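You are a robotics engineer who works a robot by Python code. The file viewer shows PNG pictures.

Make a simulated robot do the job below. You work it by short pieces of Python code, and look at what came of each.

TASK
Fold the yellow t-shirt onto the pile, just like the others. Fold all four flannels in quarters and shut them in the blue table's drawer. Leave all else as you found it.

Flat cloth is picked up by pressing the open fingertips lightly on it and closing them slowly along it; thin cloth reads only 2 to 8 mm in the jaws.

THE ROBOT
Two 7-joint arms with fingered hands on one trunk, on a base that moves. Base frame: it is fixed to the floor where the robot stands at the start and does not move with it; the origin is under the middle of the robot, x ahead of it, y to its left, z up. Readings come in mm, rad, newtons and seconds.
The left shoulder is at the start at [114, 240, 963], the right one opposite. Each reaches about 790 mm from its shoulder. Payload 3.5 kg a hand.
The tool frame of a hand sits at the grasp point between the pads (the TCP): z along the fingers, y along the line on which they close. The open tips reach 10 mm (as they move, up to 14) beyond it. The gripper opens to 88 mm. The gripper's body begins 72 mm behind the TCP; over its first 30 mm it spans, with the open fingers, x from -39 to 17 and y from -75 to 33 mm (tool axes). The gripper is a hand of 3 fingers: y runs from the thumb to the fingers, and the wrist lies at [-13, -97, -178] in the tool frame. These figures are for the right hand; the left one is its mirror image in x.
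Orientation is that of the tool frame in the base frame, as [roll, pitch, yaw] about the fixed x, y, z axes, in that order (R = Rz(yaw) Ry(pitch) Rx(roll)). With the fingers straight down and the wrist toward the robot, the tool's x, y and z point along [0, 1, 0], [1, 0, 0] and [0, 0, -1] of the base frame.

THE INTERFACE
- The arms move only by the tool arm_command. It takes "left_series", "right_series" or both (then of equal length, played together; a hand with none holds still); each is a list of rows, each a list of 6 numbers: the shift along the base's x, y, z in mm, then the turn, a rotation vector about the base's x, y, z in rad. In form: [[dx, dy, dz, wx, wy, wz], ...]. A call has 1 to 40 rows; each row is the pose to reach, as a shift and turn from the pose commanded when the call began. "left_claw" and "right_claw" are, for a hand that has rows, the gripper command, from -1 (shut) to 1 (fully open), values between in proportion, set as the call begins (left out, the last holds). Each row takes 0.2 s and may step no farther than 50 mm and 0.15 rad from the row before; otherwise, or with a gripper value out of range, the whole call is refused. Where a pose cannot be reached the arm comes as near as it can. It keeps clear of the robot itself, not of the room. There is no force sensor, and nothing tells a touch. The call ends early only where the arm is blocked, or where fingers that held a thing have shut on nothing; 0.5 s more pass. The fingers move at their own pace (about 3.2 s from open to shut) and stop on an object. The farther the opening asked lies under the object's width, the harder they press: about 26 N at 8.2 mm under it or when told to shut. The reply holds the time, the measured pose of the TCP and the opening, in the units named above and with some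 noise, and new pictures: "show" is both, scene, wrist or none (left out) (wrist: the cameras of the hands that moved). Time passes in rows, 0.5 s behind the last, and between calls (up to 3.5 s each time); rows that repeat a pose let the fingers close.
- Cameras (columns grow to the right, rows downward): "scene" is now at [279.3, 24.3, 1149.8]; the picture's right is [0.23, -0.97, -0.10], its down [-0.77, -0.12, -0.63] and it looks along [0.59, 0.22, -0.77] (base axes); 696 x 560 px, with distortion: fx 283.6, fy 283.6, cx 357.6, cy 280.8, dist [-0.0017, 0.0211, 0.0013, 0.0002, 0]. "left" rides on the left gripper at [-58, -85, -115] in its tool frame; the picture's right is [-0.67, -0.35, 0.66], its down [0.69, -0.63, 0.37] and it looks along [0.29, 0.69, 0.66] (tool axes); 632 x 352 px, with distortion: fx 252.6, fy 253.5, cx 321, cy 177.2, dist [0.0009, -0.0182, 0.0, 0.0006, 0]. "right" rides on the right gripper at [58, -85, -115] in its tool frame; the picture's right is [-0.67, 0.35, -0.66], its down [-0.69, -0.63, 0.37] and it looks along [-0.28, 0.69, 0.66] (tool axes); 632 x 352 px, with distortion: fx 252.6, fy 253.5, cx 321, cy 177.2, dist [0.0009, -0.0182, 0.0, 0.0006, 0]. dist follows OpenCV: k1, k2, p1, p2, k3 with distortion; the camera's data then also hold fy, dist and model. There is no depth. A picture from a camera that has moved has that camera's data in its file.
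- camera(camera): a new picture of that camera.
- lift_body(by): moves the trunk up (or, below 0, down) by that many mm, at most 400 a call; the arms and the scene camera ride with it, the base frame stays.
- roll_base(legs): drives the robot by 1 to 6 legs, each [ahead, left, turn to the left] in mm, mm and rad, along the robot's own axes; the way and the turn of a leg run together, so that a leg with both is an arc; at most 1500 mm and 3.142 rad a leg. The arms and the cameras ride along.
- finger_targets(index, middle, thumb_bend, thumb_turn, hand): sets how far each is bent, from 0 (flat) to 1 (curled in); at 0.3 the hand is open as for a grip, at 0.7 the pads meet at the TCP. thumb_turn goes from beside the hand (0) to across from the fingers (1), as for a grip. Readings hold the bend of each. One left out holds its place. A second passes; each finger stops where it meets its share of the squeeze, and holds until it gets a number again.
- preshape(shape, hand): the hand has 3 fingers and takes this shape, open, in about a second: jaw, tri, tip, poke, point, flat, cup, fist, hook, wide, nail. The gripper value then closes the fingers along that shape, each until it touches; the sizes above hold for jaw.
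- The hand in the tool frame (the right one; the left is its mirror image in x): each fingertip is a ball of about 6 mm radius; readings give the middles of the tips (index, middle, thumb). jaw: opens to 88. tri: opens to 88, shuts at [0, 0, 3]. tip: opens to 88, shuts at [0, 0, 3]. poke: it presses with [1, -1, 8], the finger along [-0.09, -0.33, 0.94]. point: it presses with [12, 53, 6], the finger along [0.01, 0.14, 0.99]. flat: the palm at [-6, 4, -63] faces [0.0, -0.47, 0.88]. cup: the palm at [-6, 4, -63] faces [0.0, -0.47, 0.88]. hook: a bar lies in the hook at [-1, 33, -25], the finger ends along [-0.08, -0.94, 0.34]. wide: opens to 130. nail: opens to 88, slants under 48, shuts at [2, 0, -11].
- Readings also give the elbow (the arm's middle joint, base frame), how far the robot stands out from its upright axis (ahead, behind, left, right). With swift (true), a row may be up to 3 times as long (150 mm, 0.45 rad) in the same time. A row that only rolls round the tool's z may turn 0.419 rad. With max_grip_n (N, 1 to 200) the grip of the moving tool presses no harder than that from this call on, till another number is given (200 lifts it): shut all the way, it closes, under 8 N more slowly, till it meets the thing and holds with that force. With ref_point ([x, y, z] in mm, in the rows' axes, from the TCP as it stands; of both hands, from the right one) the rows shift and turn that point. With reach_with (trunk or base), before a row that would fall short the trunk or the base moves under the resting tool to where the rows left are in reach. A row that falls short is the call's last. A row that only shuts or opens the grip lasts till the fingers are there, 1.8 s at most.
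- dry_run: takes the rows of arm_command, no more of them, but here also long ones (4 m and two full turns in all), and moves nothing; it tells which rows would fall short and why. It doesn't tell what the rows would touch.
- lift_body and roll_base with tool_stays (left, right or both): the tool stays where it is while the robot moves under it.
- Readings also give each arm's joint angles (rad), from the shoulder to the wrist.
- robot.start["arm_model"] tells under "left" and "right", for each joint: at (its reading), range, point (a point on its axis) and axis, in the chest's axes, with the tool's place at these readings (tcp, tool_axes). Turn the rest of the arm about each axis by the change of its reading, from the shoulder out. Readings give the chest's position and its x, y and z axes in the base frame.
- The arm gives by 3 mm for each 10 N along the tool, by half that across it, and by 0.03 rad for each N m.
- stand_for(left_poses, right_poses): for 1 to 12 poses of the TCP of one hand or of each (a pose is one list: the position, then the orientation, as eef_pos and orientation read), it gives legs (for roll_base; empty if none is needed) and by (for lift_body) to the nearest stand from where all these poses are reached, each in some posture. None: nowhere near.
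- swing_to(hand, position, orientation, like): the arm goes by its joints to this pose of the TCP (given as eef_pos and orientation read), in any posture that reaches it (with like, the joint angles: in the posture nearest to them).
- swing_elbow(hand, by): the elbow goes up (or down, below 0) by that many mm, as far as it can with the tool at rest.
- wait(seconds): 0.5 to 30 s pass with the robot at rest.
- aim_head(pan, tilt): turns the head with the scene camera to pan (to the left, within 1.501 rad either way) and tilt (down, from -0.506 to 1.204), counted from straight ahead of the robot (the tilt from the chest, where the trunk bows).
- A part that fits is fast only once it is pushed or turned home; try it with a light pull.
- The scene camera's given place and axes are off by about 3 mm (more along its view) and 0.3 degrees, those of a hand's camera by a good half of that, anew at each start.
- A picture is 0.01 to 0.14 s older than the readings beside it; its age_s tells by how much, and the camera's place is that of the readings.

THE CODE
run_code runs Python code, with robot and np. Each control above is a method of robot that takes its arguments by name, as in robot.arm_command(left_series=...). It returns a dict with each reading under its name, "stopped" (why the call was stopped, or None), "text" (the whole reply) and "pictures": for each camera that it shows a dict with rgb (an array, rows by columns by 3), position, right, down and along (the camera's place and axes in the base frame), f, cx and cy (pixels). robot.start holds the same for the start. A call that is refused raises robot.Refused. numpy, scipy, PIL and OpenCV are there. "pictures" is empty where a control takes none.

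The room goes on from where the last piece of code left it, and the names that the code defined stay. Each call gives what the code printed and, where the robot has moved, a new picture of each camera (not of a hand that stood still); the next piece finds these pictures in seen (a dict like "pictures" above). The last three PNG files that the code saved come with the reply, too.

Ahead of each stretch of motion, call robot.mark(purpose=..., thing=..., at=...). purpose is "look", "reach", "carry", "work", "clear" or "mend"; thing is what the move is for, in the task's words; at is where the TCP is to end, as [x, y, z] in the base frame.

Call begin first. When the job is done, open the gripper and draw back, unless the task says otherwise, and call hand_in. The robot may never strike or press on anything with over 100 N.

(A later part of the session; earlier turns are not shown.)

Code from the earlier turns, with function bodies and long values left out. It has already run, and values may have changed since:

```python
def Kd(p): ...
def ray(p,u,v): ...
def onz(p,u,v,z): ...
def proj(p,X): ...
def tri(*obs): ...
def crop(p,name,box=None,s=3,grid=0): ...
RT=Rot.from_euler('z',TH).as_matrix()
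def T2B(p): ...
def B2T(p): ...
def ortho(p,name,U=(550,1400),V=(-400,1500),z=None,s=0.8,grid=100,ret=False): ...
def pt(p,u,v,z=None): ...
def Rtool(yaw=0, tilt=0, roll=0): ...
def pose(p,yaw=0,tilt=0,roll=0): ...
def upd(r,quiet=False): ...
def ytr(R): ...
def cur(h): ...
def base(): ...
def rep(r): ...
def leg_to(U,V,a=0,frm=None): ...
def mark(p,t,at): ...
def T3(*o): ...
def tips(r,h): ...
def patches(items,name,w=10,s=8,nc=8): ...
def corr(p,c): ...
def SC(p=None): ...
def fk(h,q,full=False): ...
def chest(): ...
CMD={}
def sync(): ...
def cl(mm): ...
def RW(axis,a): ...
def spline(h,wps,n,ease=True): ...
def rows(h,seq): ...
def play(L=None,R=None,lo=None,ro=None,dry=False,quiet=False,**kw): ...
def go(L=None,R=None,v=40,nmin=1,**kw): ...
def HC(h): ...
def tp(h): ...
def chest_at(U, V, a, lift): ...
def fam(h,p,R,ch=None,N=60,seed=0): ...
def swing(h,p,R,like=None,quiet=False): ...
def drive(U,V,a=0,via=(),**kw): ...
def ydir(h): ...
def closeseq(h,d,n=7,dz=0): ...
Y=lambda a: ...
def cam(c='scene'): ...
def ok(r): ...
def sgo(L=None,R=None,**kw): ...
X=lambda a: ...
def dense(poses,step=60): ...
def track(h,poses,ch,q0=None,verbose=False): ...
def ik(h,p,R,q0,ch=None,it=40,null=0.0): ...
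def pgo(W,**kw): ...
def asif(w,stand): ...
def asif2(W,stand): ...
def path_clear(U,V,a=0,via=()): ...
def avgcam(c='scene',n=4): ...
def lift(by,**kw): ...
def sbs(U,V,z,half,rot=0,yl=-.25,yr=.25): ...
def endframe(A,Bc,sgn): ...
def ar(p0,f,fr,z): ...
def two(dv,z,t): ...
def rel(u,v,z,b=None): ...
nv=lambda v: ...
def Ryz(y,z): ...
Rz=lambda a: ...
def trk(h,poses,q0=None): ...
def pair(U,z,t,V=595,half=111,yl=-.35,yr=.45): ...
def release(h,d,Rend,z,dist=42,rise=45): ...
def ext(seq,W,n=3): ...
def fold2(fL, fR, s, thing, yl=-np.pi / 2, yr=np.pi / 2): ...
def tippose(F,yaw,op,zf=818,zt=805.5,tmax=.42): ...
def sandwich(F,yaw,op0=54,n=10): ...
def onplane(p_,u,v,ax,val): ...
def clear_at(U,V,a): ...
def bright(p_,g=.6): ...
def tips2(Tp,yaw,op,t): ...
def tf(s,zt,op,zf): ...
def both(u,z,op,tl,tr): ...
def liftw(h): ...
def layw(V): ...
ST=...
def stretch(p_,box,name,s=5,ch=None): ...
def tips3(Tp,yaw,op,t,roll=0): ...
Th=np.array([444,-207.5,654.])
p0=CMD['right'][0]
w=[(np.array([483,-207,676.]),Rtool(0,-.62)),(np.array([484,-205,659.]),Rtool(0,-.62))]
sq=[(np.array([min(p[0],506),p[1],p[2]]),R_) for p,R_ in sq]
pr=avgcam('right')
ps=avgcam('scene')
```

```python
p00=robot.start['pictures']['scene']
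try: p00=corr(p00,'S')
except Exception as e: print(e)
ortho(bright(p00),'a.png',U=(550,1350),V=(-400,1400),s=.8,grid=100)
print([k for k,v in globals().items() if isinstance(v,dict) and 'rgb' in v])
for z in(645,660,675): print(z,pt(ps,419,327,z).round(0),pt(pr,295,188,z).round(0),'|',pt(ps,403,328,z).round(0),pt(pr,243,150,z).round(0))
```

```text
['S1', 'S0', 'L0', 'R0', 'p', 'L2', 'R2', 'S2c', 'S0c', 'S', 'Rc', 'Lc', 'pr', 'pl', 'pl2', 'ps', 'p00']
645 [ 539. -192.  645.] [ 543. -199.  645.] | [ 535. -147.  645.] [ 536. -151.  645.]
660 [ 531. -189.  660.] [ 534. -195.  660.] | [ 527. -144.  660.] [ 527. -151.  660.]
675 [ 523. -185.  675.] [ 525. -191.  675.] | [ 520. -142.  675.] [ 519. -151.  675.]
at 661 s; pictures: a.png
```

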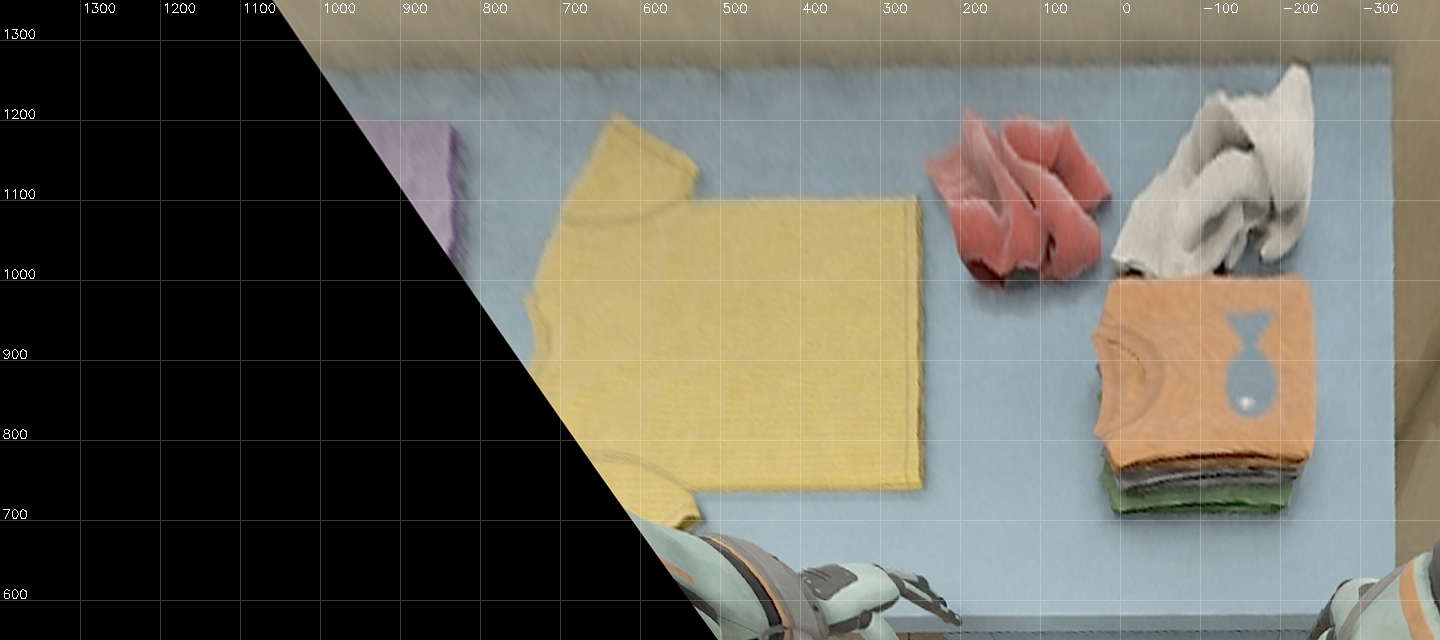

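```python
sh=np.array([168.15-29.5,480.9+20,0])
for nm,u,v,z in[('L4 far',448.5,290.5,825),('2nd',453,297.5,818),('3rd',459.5,301.5,812),('near R top',464,346,825),('near R low',456,350,800),('far L',399,290,830),('near L',411,351,820),('grey FL',241,291,820),('grey NL',231,346,825),('grey FR',300,293,820),('grey NR',292,350,815)]:
    print(nm,(pt(ps,u,v,z)+sh).round(0))
import glob,os
fs=sorted(glob.glob('*.png'),key=os.path.getmtime); print(fs)
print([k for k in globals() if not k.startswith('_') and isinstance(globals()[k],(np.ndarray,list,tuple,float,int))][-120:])
```

```text
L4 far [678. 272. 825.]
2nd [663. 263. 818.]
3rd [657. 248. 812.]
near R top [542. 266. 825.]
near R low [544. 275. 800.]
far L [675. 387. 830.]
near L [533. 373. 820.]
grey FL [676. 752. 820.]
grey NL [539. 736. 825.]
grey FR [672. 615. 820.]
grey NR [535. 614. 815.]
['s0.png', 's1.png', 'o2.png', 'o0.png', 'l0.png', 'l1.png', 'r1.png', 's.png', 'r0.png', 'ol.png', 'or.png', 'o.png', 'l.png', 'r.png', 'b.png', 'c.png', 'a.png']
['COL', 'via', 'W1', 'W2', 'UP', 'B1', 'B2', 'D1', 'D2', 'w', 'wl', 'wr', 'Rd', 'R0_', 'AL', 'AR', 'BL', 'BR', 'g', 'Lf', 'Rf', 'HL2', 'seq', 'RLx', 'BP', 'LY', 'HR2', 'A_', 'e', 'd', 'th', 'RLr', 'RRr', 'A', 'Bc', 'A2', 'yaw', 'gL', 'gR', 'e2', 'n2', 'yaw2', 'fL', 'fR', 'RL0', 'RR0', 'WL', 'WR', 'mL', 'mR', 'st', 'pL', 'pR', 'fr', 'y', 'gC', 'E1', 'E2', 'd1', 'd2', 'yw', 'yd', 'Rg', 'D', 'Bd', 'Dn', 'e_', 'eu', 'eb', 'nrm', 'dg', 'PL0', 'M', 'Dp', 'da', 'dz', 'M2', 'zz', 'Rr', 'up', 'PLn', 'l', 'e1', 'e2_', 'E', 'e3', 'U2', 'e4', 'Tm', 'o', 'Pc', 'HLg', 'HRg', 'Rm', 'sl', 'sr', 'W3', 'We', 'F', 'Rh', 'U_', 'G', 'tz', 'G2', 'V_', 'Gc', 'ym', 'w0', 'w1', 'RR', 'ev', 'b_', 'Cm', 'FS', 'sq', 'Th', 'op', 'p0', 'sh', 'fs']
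at 661 s; pictures: none, as the robot has not moved
```

```python
print('back corner',pt(pr,397,207,626).round(0))
w=[(np.array([478,-192,680.]),Rtool(0,-.02)),(np.array([470,-188,654.]),Rtool(0,0.03))]
mark('carry','red flannel',[545,-178,654])
sgo(None,w,v=14)
w=[(np.array([545,-176,654.]),Rtool(0,0.03))]
sgo(None,w,v=14)
w=[(np.array([543,-177,676.]),Rtool(0,0.08)),(np.array([505,-188,695.]),Rtool(-.2,0.15))]
sgo(None,w,v=14)
pr=avgcam('right');ps=avgcam('scene')
crop(bright(pr),'b.png',None,2,50);crop(bright(ps),'c.png',(360,280,470,390),9,10)
ortho(bright(pr),'a.png',U=(400,660),V=(-290,-50),z=645,s=4,grid=20)
print(tp('right'),B2T(pr['position']))
```

```text
back corner [ 635. -322.  626.]
every row is in reach
t 662.9 STOP: None | base [ 29.545 -20.04    0.006] chest [  38.  -19. 1164.] bow 0.12
   left [493.1 187.6 961.1] [0.  0.1 0. ] op 0.0 q [ 0.68  0.92 -0.47  2.31  1.24 -2.01  1.66] el [ 250.  431. 1017.]
   right [ 469.9 -190.2  655.6] [ 0.    0.03 -0.  ] op 36.4 q [ 0.2   0.42 -0.59  1.66  0.22 -1.14  1.11] el [ 133. -364.  881.]
   err {'right': array([-0.1, -2.2,  1.6])}
every row is in reach
t 664.8 STOP: None | base [ 29.545 -20.04    0.006] chest [  38.  -18. 1164.] bow 0.12
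   left [493.1 187.7 961. ] [0.  0.1 0. ] op 0.0 q [ 0.68  0.92 -0.47  2.31  1.24 -2.02  1.66] el [ 250.  431. 1017.]
   right [ 544.3 -178.3  655.7] [0.   0.03 0.  ] op 35.3 q [ 0.42  0.35 -0.57  1.39  0.29 -1.07  1.05] el [ 199. -335.  891.]
   err {'right': array([-0.7, -2.3,  1.7])}
every row is in reach
t 666.8 STOP: None | base [ 29.545 -20.04    0.006] chest [  39.  -19. 1163.] bow 0.13
   left [493.5 187.5 960.9] [0.  0.1 0. ] op 0.0 q [ 0.68  0.92 -0.47  2.31  1.24 -2.02  1.66] el [ 250.  431. 1017.]
   right [ 504.5 -190.1  694.7] [-0.2   0.15  0.  ] op 34.6 q [ 0.22  0.3  -0.5   1.7   0.05 -1.27  1.28] el [ 135. -330.  870.]
   err {'right': array([-0.5, -2.1, -0.3])}
[[ 529.4 -190.4  693.8]
 [ 526.4 -204.2  693.6]
 [ 480.7 -185.   687.8]] [ 416.935 -114.684  795.183]
at 667 s; pictures: scene, right, b.png, c.png, a.png
```

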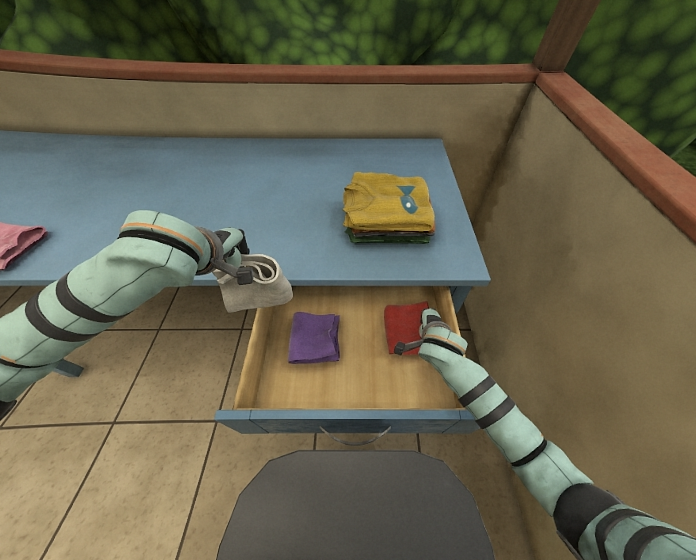

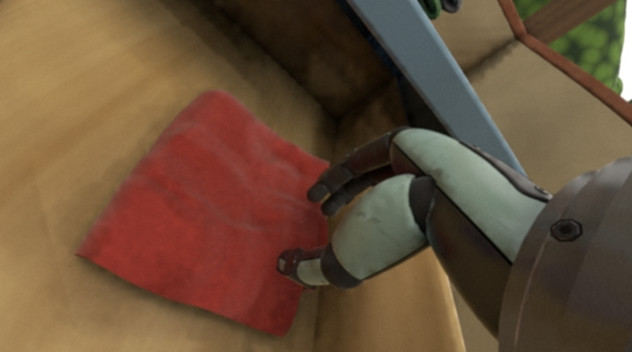

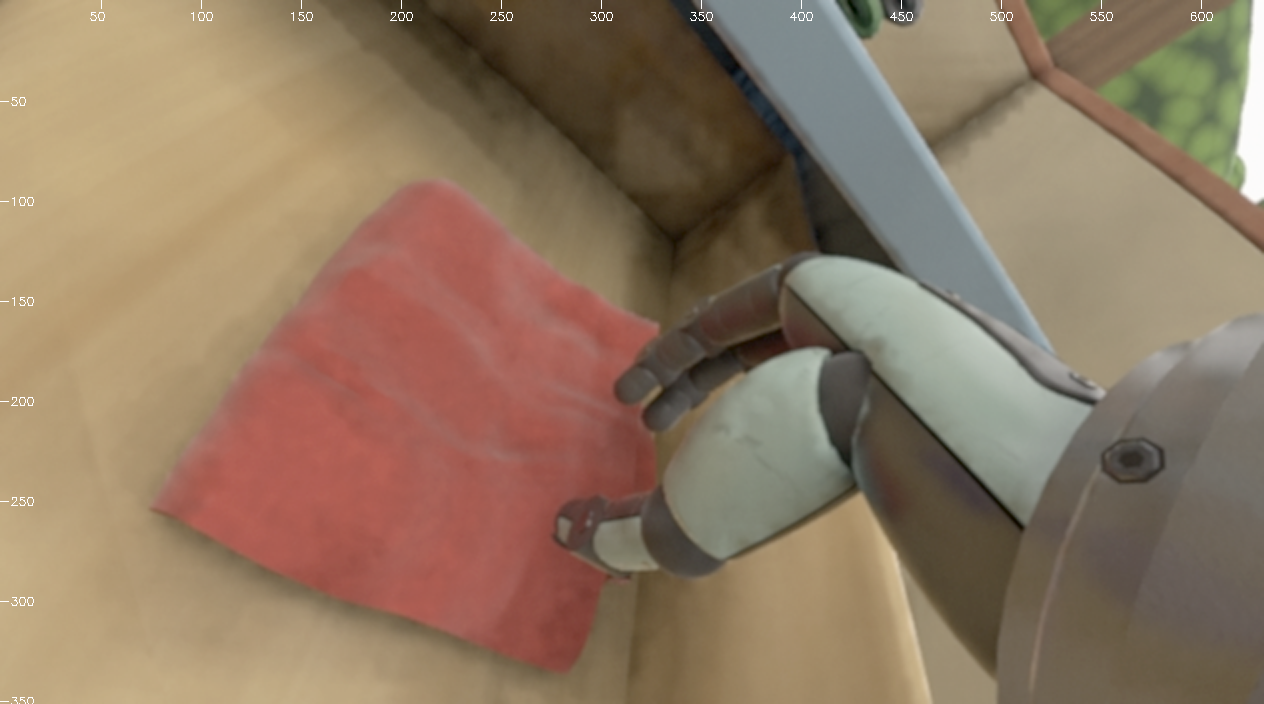

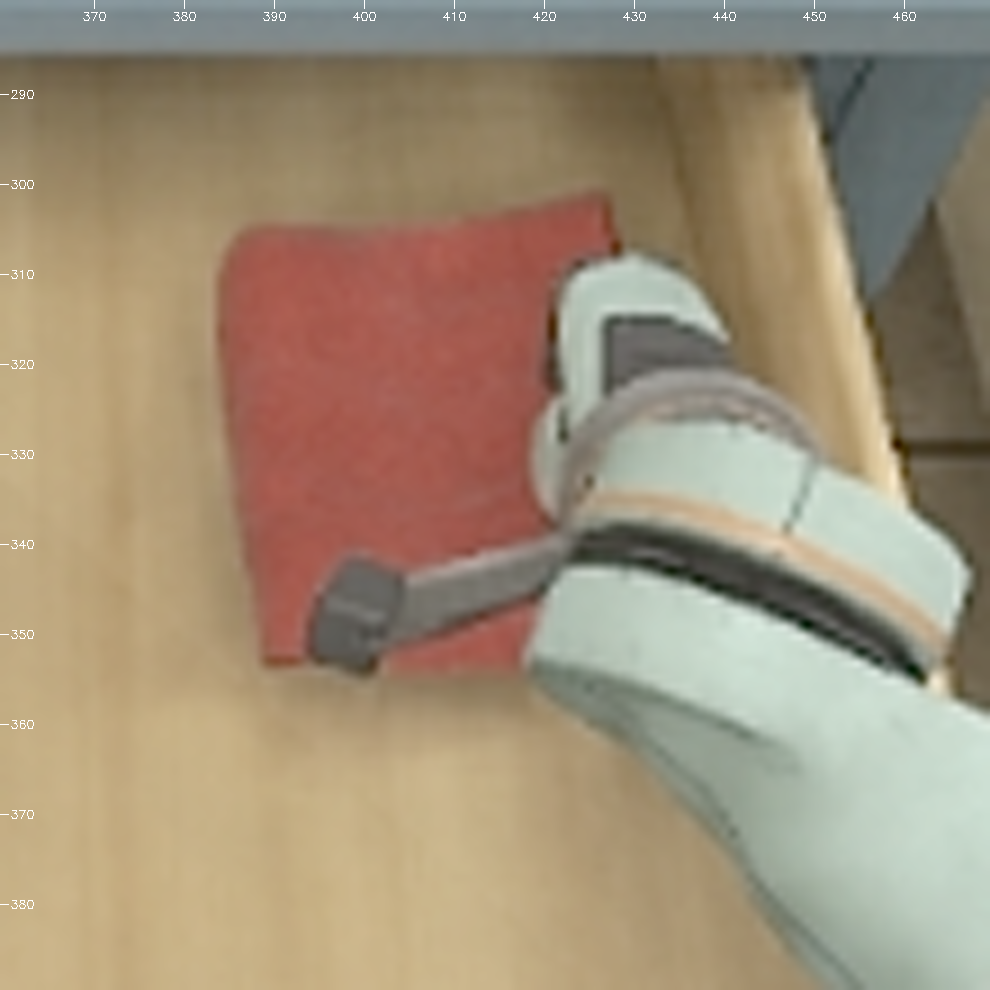

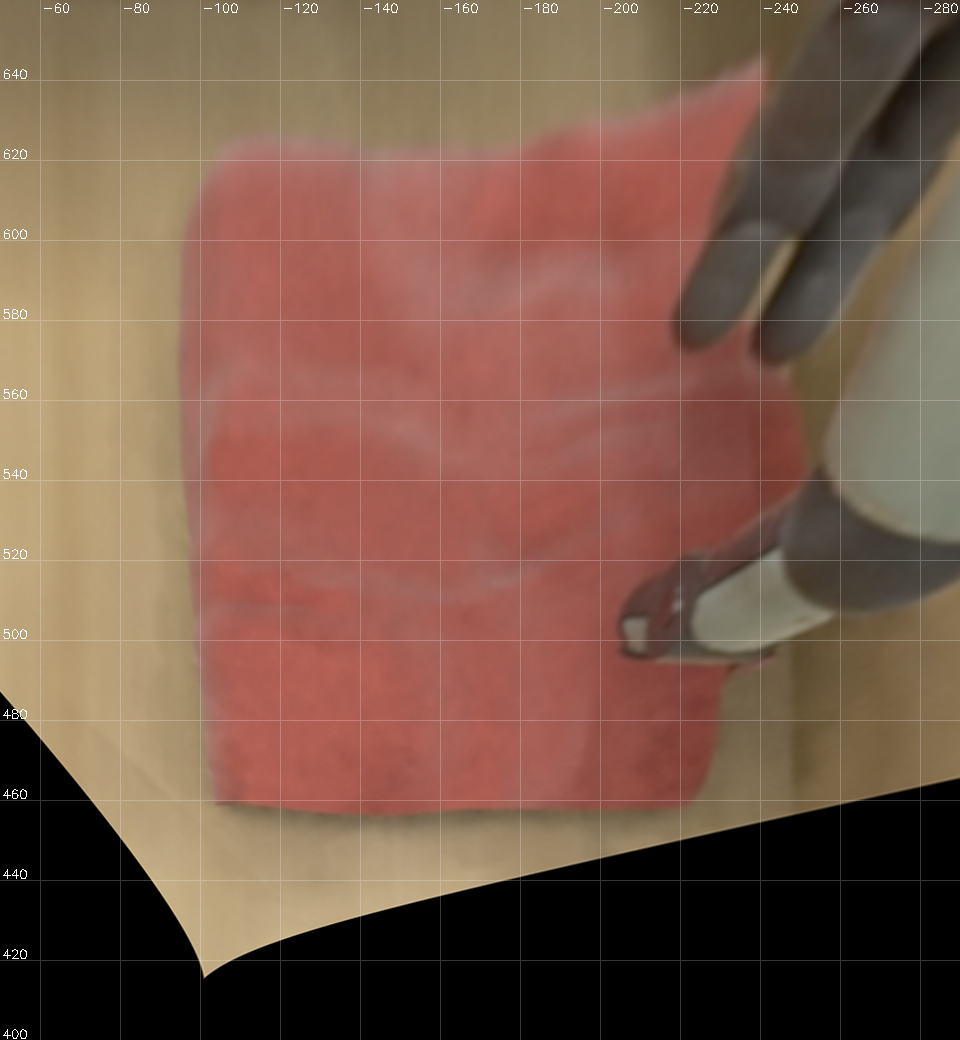

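```python
print(T3((ps,427,301),(pr,328,162)),T3((ps,389,353.3),(pr,75.5,254.5)),T3((ps,386.5,305),(pr,215,90)))
for z in(630,645,660): print(z,pt(ps,410,354.3,z).round(0),pt(pr,190,305,z).round(0),pt(pr,283,337,z).round(0),pt(pr,315,289,z).round(0))
stretch(pr,(60,70,360,352),'a.png',4,ch=0)
print('back',pt(pr,338,121,626))
```

```text
(array([ 610. , -220.4,  667.2]), [0.4, 0.4]) (array([ 460.4, -103.6,  642.3]), [0.7, 0.7]) (array([ 603.7, -103. ,  653.8]), [0.5, 0.5])
630 [ 464. -161.  630.] [ 461. -165.  630.] [ 463. -233.  630.] [ 504. -257.  630.]
645 [ 458. -158.  645.] [ 457. -160.  645.] [ 458. -223.  645.] [ 496. -244.  645.]
660 [ 451. -155.  660.] [ 453. -156.  660.] [ 454. -212.  660.] [ 488. -231.  660.]
back [ 784.881 -263.833  626.   ]
at 667 s; pictures: a.png
```

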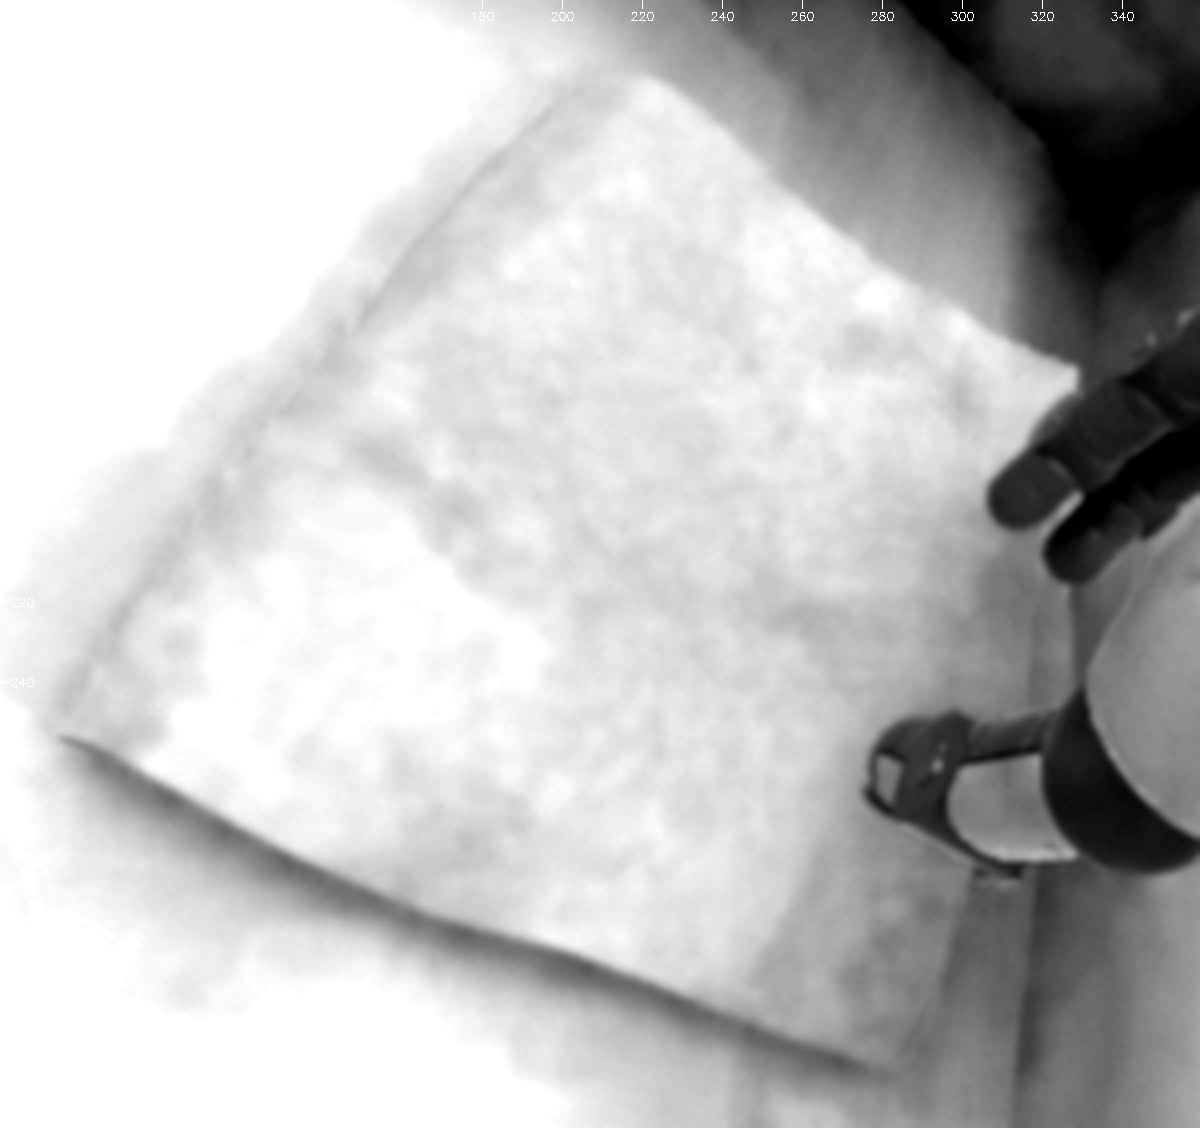

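```python
def fclear(h,pose,q=None,verbose=False):
    ch=chest(); q=np.array(ST['r'][h+'_joint angles']) if q is None else q
    P,Q=fk(h,q); prev=(ch[0]+ch[1]@P,RT@ch[1]@Q)
    for p_,R_ in dense([prev,pose])[1:]: q,e,el=ik(h,p_,R_,q,ch,it=14,null=.12)
    T=RT.T@pose[1]; wr_=pose[0]+T@np.array([-13 if h=='right' else 13,-97,-178])
    pts=wr_[None]+np.linspace(0,1,40)[:,None]*(el-wr_)[None]
    du=np.maximum(np.maximum(277-pts[:,0],pts[:,0]-295),0); d=np.hypot(du,pts[:,2]-767)
    return dict(e=round(e,1),wrist=wr_.round(0),elbow=el.round(0),axis_clear=d.min().round(0),q=q.round(2))
for yaw in(0,-.3,-.5,-.7):
  for t in(.15,.2,.27):
    print(yaw,t,fclear('right',tips3([447,-185,637],yaw,50,t)))
print(fclear('right',CMD['right']))
```

```text
0 0.15 {'e': np.float64(0.0), 'wrist': array([ 355., -198.,  806.]), 'elbow': array([ 129., -359.,  877.]), 'axis_clear': np.float64(55.0), 'q': array([ 0.2 ,  0.41, -0.63,  1.59,  0.  , -0.98,  1.21])}
0 0.2 {'e': np.float64(0.0), 'wrist': array([ 347., -198.,  801.]), 'elbow': array([ 122., -360.,  877.]), 'axis_clear': np.float64(49.0), 'q': array([ 0.18,  0.41, -0.64,  1.6 , -0.09, -0.94,  1.25])}
0 0.27 {'e': np.float64(0.0), 'wrist': array([ 336., -198.,  794.]), 'elbow': array([ 113., -360.,  875.]), 'axis_clear': np.float64(39.0), 'q': array([ 0.15,  0.4 , -0.65,  1.6 , -0.23, -0.88,  1.31])}
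-0.3 0.15 {'e': np.float64(0.0), 'wrist': array([ 355., -170.,  806.]), 'elbow': array([ 114., -315.,  863.]), 'axis_clear': np.float64(52.0), 'q': array([ 0.15,  0.24, -0.53,  1.56, -0.15, -1.18,  1.43])}
-0.3 0.2 {'e': np.float64(0.0), 'wrist': array([ 347., -168.,  801.]), 'elbow': array([ 108., -314.,  863.]), 'axis_clear': np.float64(46.0), 'q': array([ 0.14,  0.24, -0.54,  1.57, -0.24, -1.15,  1.47])}
-0.3 0.27 {'e': np.float64(0.0), 'wrist': array([ 337., -164.,  794.]), 'elbow': array([ 101., -313.,  862.]), 'axis_clear': np.float64(37.0), 'q': array([ 0.11,  0.23, -0.56,  1.56, -0.36, -1.11,  1.53])}
-0.5 0.15 {'e': np.float64(0.0), 'wrist': array([ 360., -152.,  806.]), 'elbow': array([ 111., -285.,  859.]), 'axis_clear': np.float64(52.0), 'q': array([ 0.15,  0.13, -0.46,  1.53, -0.24, -1.31,  1.58])}
-0.5 0.2 {'e': np.float64(0.0), 'wrist': array([ 353., -148.,  801.]), 'elbow': array([ 106., -284.,  858.]), 'axis_clear': np.float64(47.0), 'q': array([ 0.13,  0.13, -0.48,  1.53, -0.32, -1.29,  1.62])}
-0.5 0.27 {'e': np.float64(0.0), 'wrist': array([ 343., -143.,  794.]), 'elbow': array([ 100., -282.,  858.]), 'axis_clear': np.float64(38.0), 'q': array([ 0.11,  0.13, -0.5 ,  1.52, -0.44, -1.26,  1.68])}
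-0.7 0.15 {'e': np.float64(0.0), 'wrist': array([ 368., -136.,  806.]), 'elbow': array([ 113., -255.,  858.]), 'axis_clear': np.float64(53.0), 'q': array([ 0.15,  0.03, -0.39,  1.48, -0.32, -1.43,  1.73])}
-0.7 0.2 {'e': np.float64(0.0), 'wrist': array([ 362., -130.,  801.]), 'elbow': array([ 109., -254.,  858.]), 'axis_clear': np.float64(48.0), 'q': array([ 0.14,  0.03, -0.41,  1.47, -0.4 , -1.42,  1.77])}
-0.7 0.27 {'e': np.float64(0.0), 'wrist': array([ 353., -123.,  794.]), 'elbow': array([ 105., -252.,  857.]), 'axis_clear': np.float64(41.0), 'q': array([ 0.13,  0.02, -0.44,  1.45, -0.5 , -1.4 ,  1.82])}
{'e': np.float64(0.0), 'wrist': array([ 382., -176.,  857.]), 'elbow': array([ 139., -327.,  870.]), 'axis_clear': np.float64(94.0), 'q': array([ 0.23,  0.29, -0.5 ,  1.68,  0.04, -1.27,  1.28])}
at 667 s; pictures: none, as the robot has not moved
```

```python
YW=np.pi-.15
Th=np.array([489,-205,651.])
b=tips3(Th,YW,33,-.37); a=tips3(Th+[-6,0,26],YW,33,-.37)
w=[(np.array([485,-180,705.]),Rtool(.6,-.25)),(np.array([470,-175,708.]),Rtool(1.5,-.45)),(np.array([462,-185,698.]),Rtool(2.4,-.42)),a,b]
print(b[0]); print(track('right',w,chest(),verbose=True))
r=go(None,w,v=42,dry=True)
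```

```text
[ 466.725 -201.633  645.48 ]
   right [ 485. -180.  705.] 0.0 [ 0.52  0.58 -0.67  1.61  1.03 -1.38  0.52] [ 224. -393.  927.]
   right [ 470. -175.  708.] 0.0 [ 0.73  0.59 -0.87  1.48  1.42 -1.57 -0.22] [ 277. -381.  958.]
   right [ 462. -185.  698.] 0.0 [ 0.76  0.61 -0.96  1.45  1.62 -1.68 -1.07] [ 283. -383.  966.]
   right [ 461. -202.  671.] 0.0 [ 0.78  0.59 -1.01  1.33  1.67 -1.77 -1.67] [ 286. -376.  964.]
   right [ 467. -202.  645.] 0.0 [ 0.77  0.52 -1.01  1.2   1.62 -1.71 -1.77] [ 286. -359.  955.]
  0.0/0.78
right hand would fall short: row 27, 28 (row 27: the arm would meet the robot's body; short by 3.0 mm and 1.326 rad; another posture of the arm reaches the last pose; with reach_with the robot looks for a place from which the rows are in reach)
at 667 s; pictures: scene
```

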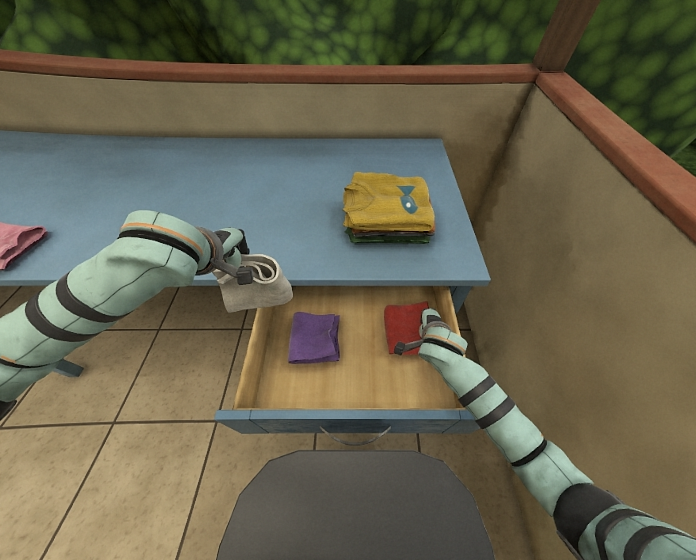

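```python
YW=2.82
Th=np.array([488,-207,651.])
b=tips3(Th,YW,35,-.36); a=tips3(Th+[-6,0,26],YW,35,-.37)
w=[(np.array([485,-180,705.]),Rtool(.6,-.25)),(np.array([470,-175,708.]),Rtool(1.5,-.45)),(np.array([462,-185,698.]),Rtool(2.3,-.42)),a,b]
mark('mend','red flannel',b[0])
sgo(None,w,v=42)
pr=avgcam('right');ps=avgcam('scene')
crop(bright(pr),'b.png',None,2,50);crop(bright(ps),'c.png',(360,280,470,390),9,10)
print(tp('right'),B2T(pr['position']))
```

```text
every row is in reach
t 672.7 STOP: None | base [ 29.419 -20.104   0.006] chest [  36.  -18. 1164.] bow 0.12
   left [491.7 188.5 961.3] [0.  0.1 0. ] op 0.0 q [ 0.68  0.92 -0.47  2.31  1.23 -2.01  1.66] el [ 249.  431. 1018.]
   right [ 463.1 -201.   649.7] [ 2.82 -0.35  0.  ] op 34.6 q [ 0.75  0.53 -0.96  1.22  1.63 -1.71 -1.62] el [ 282. -362.  954.]
   err {'right': array([-2.6, -1.4,  4.3])}
[[ 443.6 -200.1  639.2]
 [ 447.  -186.3  639.3]
 [ 486.4 -209.   655.4]] [ 482.461 -265.861  785.924]
at 673 s; pictures: scene, right, b.png, c.png
```

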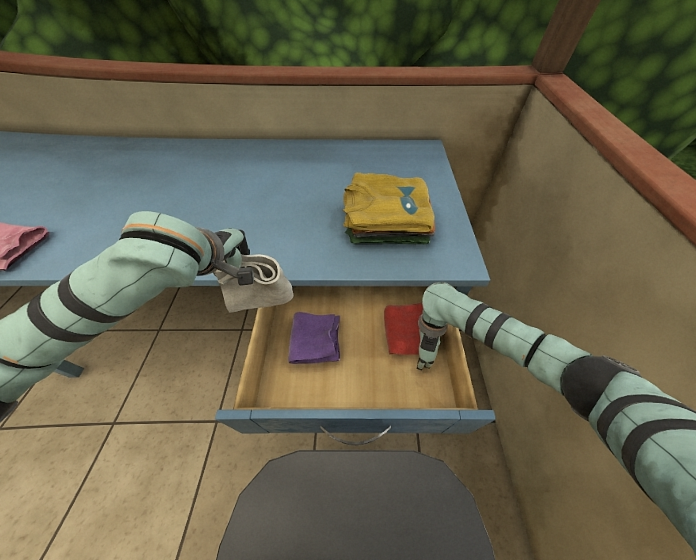

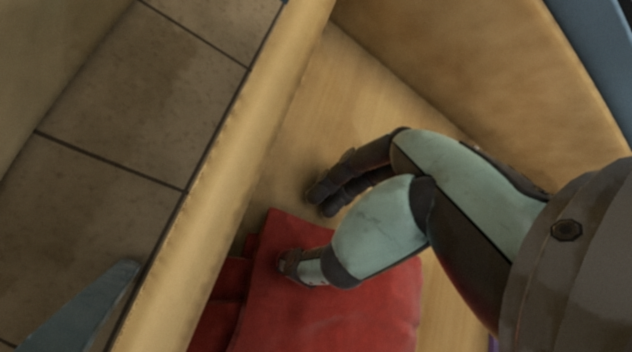

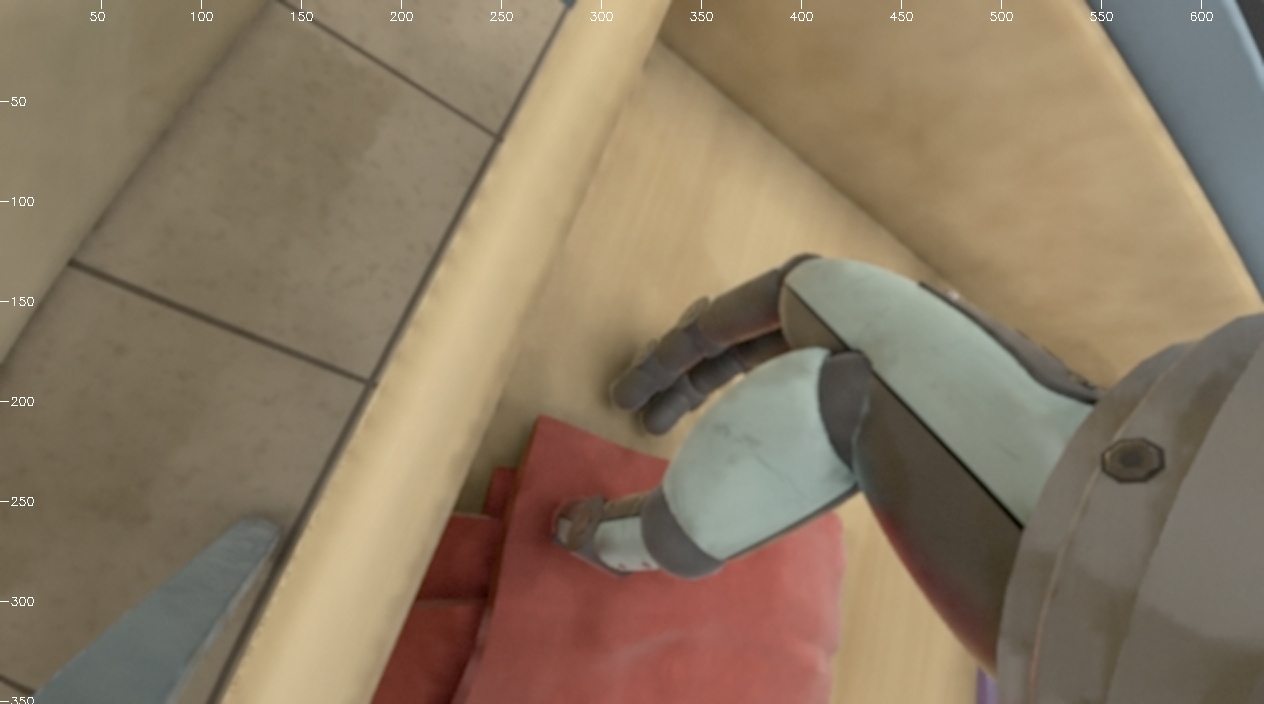

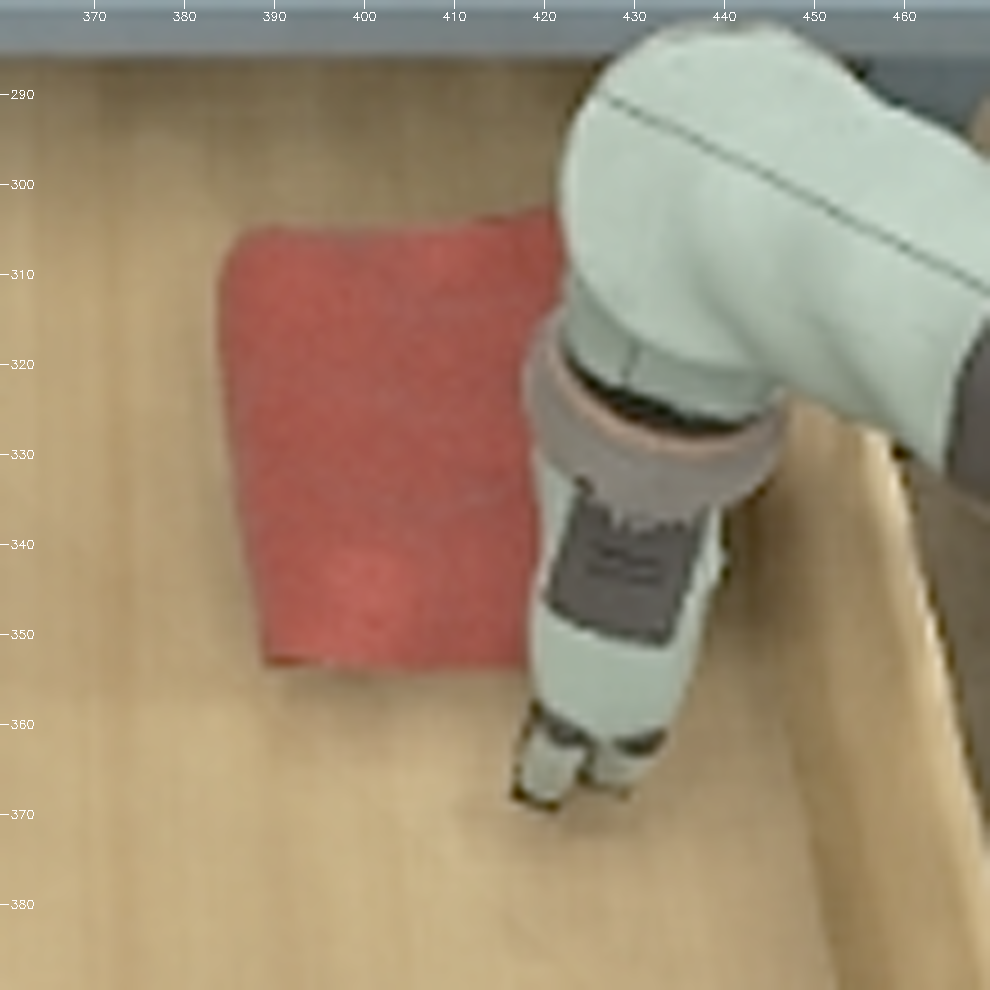

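```python
for nm,u,v,z in[('L1',269.5,208,640),('L4',247,234,635),('L3',226,257,642),('L2',208,300,650),('L2b',243,300,650),('L1 edge',228,350,660)]: print(nm,pt(pr,u,v,z).round(0))
ortho(bright(pr),'a.png',U=(400,560),V=(-290,-90),z=642,s=5,grid=20)
```

```text
L1 [ 461. -223.  640.]
L4 [ 479. -228.  635.]
L3 [ 494. -235.  642.]
L2 [ 514. -237.  650.]
L2b [ 510. -221.  650.]
L1 edge [ 529. -222.  660.]
at 673 s; pictures: a.png
```

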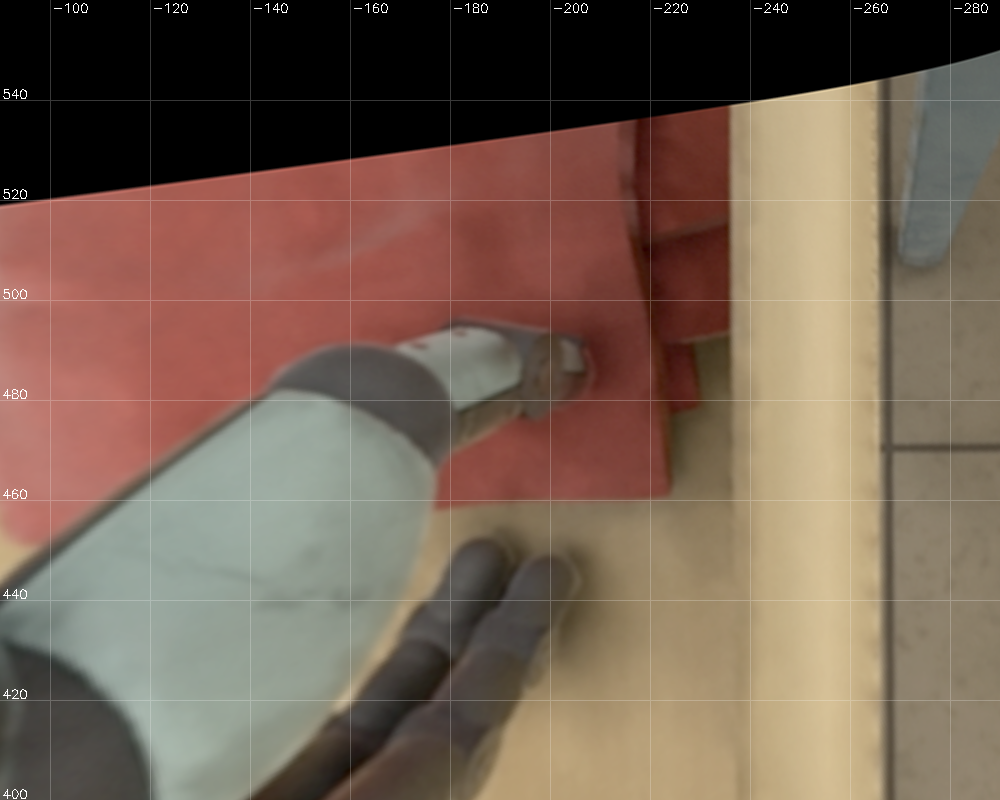

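```python
sq=[tips3([u,-207+(488-u)*.3,z],YW,op,t) for u,z,op,t in[(488,654.5,30,-.39),(488,654.5,24,-.45),(488,654.5,19,-.5),(488,656,13,-.5),(486,658,8,-.5),(484,660,3,-.5),(484,660,3,-.5),(484,660,3,-.5)]]
play(None,sq,ro=0,max_grip_n=15)
p0=CMD['right'][0]
w=[(p0+[8,0,22],Rtool(YW,-.6)),(p0+[30,-3,40],Rtool(YW+.1,-.7))]
sgo(None,w,v=12)
pr=avgcam('right');ps=avgcam('scene')
crop(bright(pr),'b.png',None,2,50);crop(bright(ps),'c.png',(360,270,470,380),9,10)
ortho(bright(pr),'a.png',U=(420,580),V=(-290,-90),z=640,s=5,grid=20)
print(tp('right'),B2T(pr['position']))
```

```text
t 675.5 STOP: None | base [ 29.45  -20.009   0.006] chest [  40.  -19. 1164.] bow 0.12
   left [493.5 187.4 961. ] [0.  0.1 0. ] op 0.0 q [ 0.68  0.92 -0.47  2.31  1.24 -2.02  1.66] el [ 249.  431. 1018.]
   right [ 475.9 -205.4  658.6] [ 2.82 -0.49  0.  ] op 0.0 q [ 0.73  0.57 -0.98  1.35  1.48 -1.65 -1.54] el [ 276. -375.  956.]
   err {'right': array([-0.1, -2.3, -0.2])}
every row is in reach
t 677.4 STOP: None | base [ 29.545 -20.04    0.006] chest [  40.  -19. 1164.] bow 0.13
   left [493.5 187.3 960.9] [0.  0.1 0. ] op 0.0 q [ 0.68  0.92 -0.47  2.31  1.24 -2.02  1.66] el [ 249.  431. 1018.]
   right [ 505.7 -208.3  698.5] [ 2.92 -0.7   0.  ] op 0.0 q [ 0.74  0.64 -0.97  1.52  1.32 -1.65 -1.51] el [ 276. -392.  966.]
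   err {'right': array([-0.2, -2.2, -0.3])}
[[ 507.7 -213.7  698.6]
 [ 507.5 -199.6  691.6]
 [ 512.6 -209.   700.4]] [ 484.031 -260.725  839.826]
at 677 s; pictures: scene, right, b.png, c.png, a.png
```

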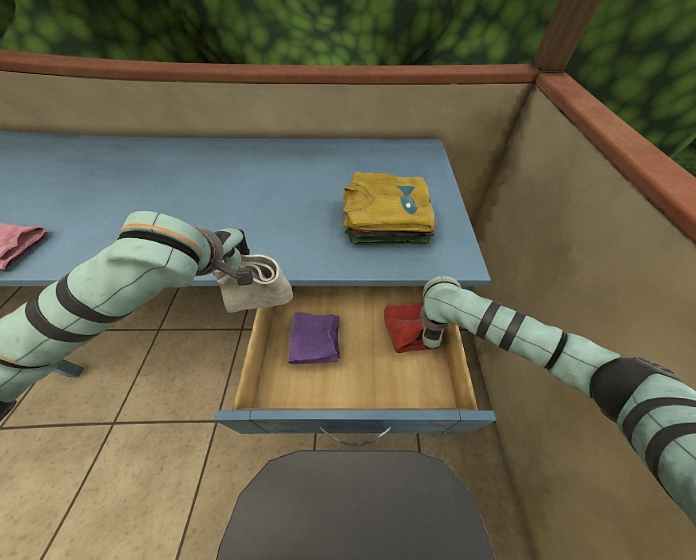

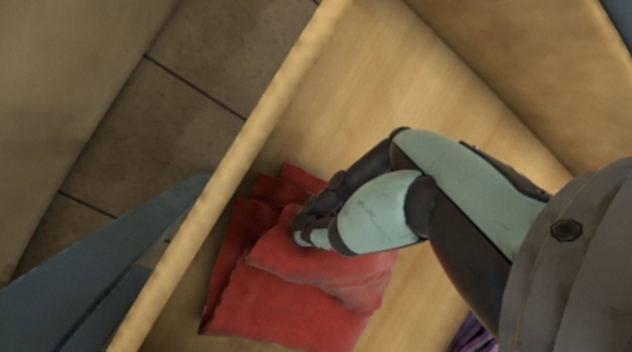

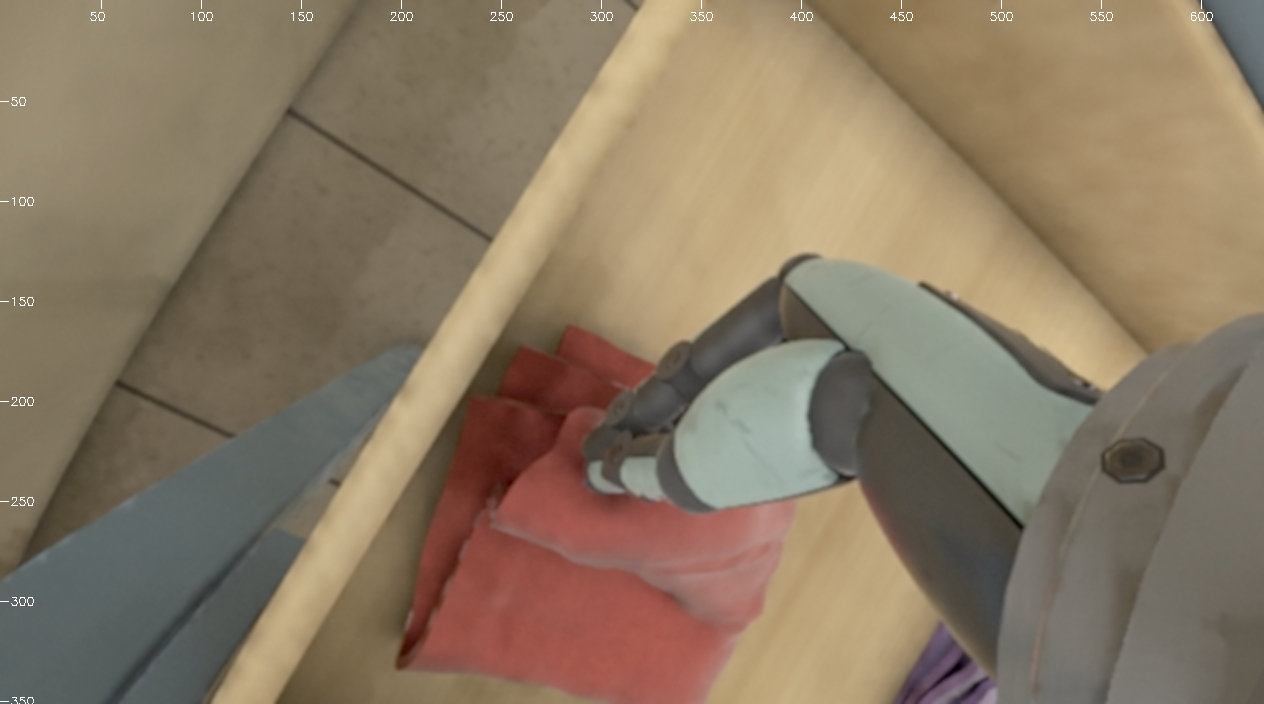

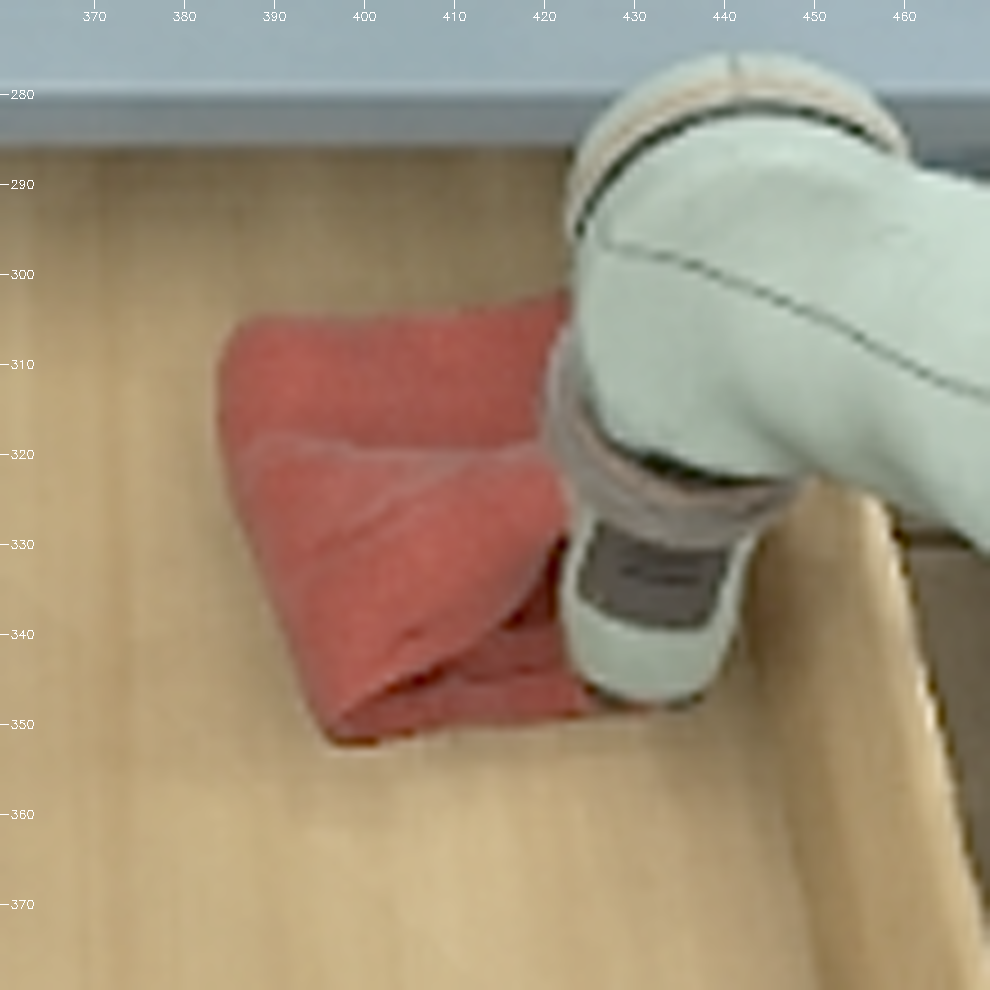

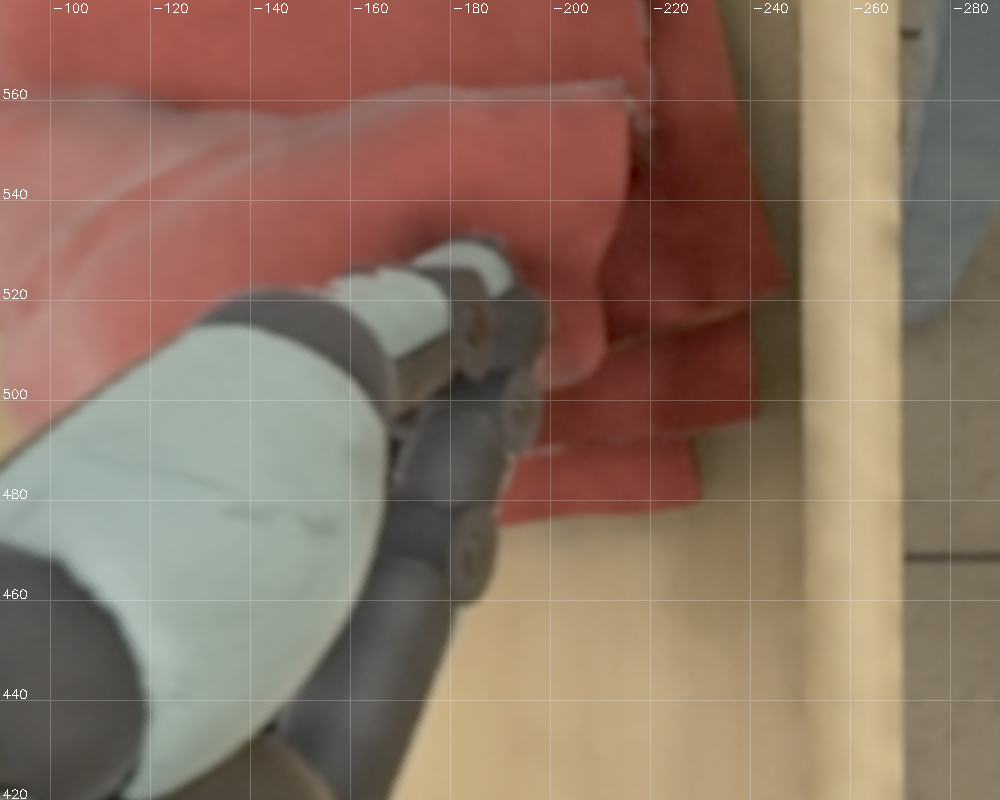

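```python
w=[(np.array([503,-205,680.]),Rtool(YW+.2,-.85)),(np.array([499,-205,662.]),Rtool(YW+.25,-.9))]
sgo(None,w,v=12)
pr=avgcam('right');ps=avgcam('scene')
crop(bright(pr),'b.png',None,2,50);crop(bright(ps),'c.png',(360,270,470,380),9,10)
ortho(bright(pr),'a.png',U=(440,660),V=(-290,-70),z=650,s=4,grid=20)
print(tp('right'),B2T(pr['position']))
```

```text
every row is in reach
t 679.4 STOP: None | base [ 29.545 -20.04    0.006] chest [  39.  -19. 1164.] bow 0.13
   left [493.5 187.4 960.9] [0.  0.1 0. ] op 0.0 q [ 0.68  0.92 -0.47  2.31  1.24 -2.02  1.66] el [ 249.  431. 1017.]
   right [ 498.8 -207.1  661.4] [ 3.08 -0.9   0.01] op 0.0 q [ 0.63  0.64 -1.05  1.55  0.94 -1.4  -1.63] el [ 248. -398.  946.]
   err {'right': array([-0.2, -2.1, -0.6])}
[[ 501.5 -212.1  662.2]
 [ 500.6 -198.4  654.5]
 [ 505.1 -206.6  664.7]] [ 457.383 -259.543  798.286]
at 679 s; pictures: scene, right, b.png, c.png, a.png
```

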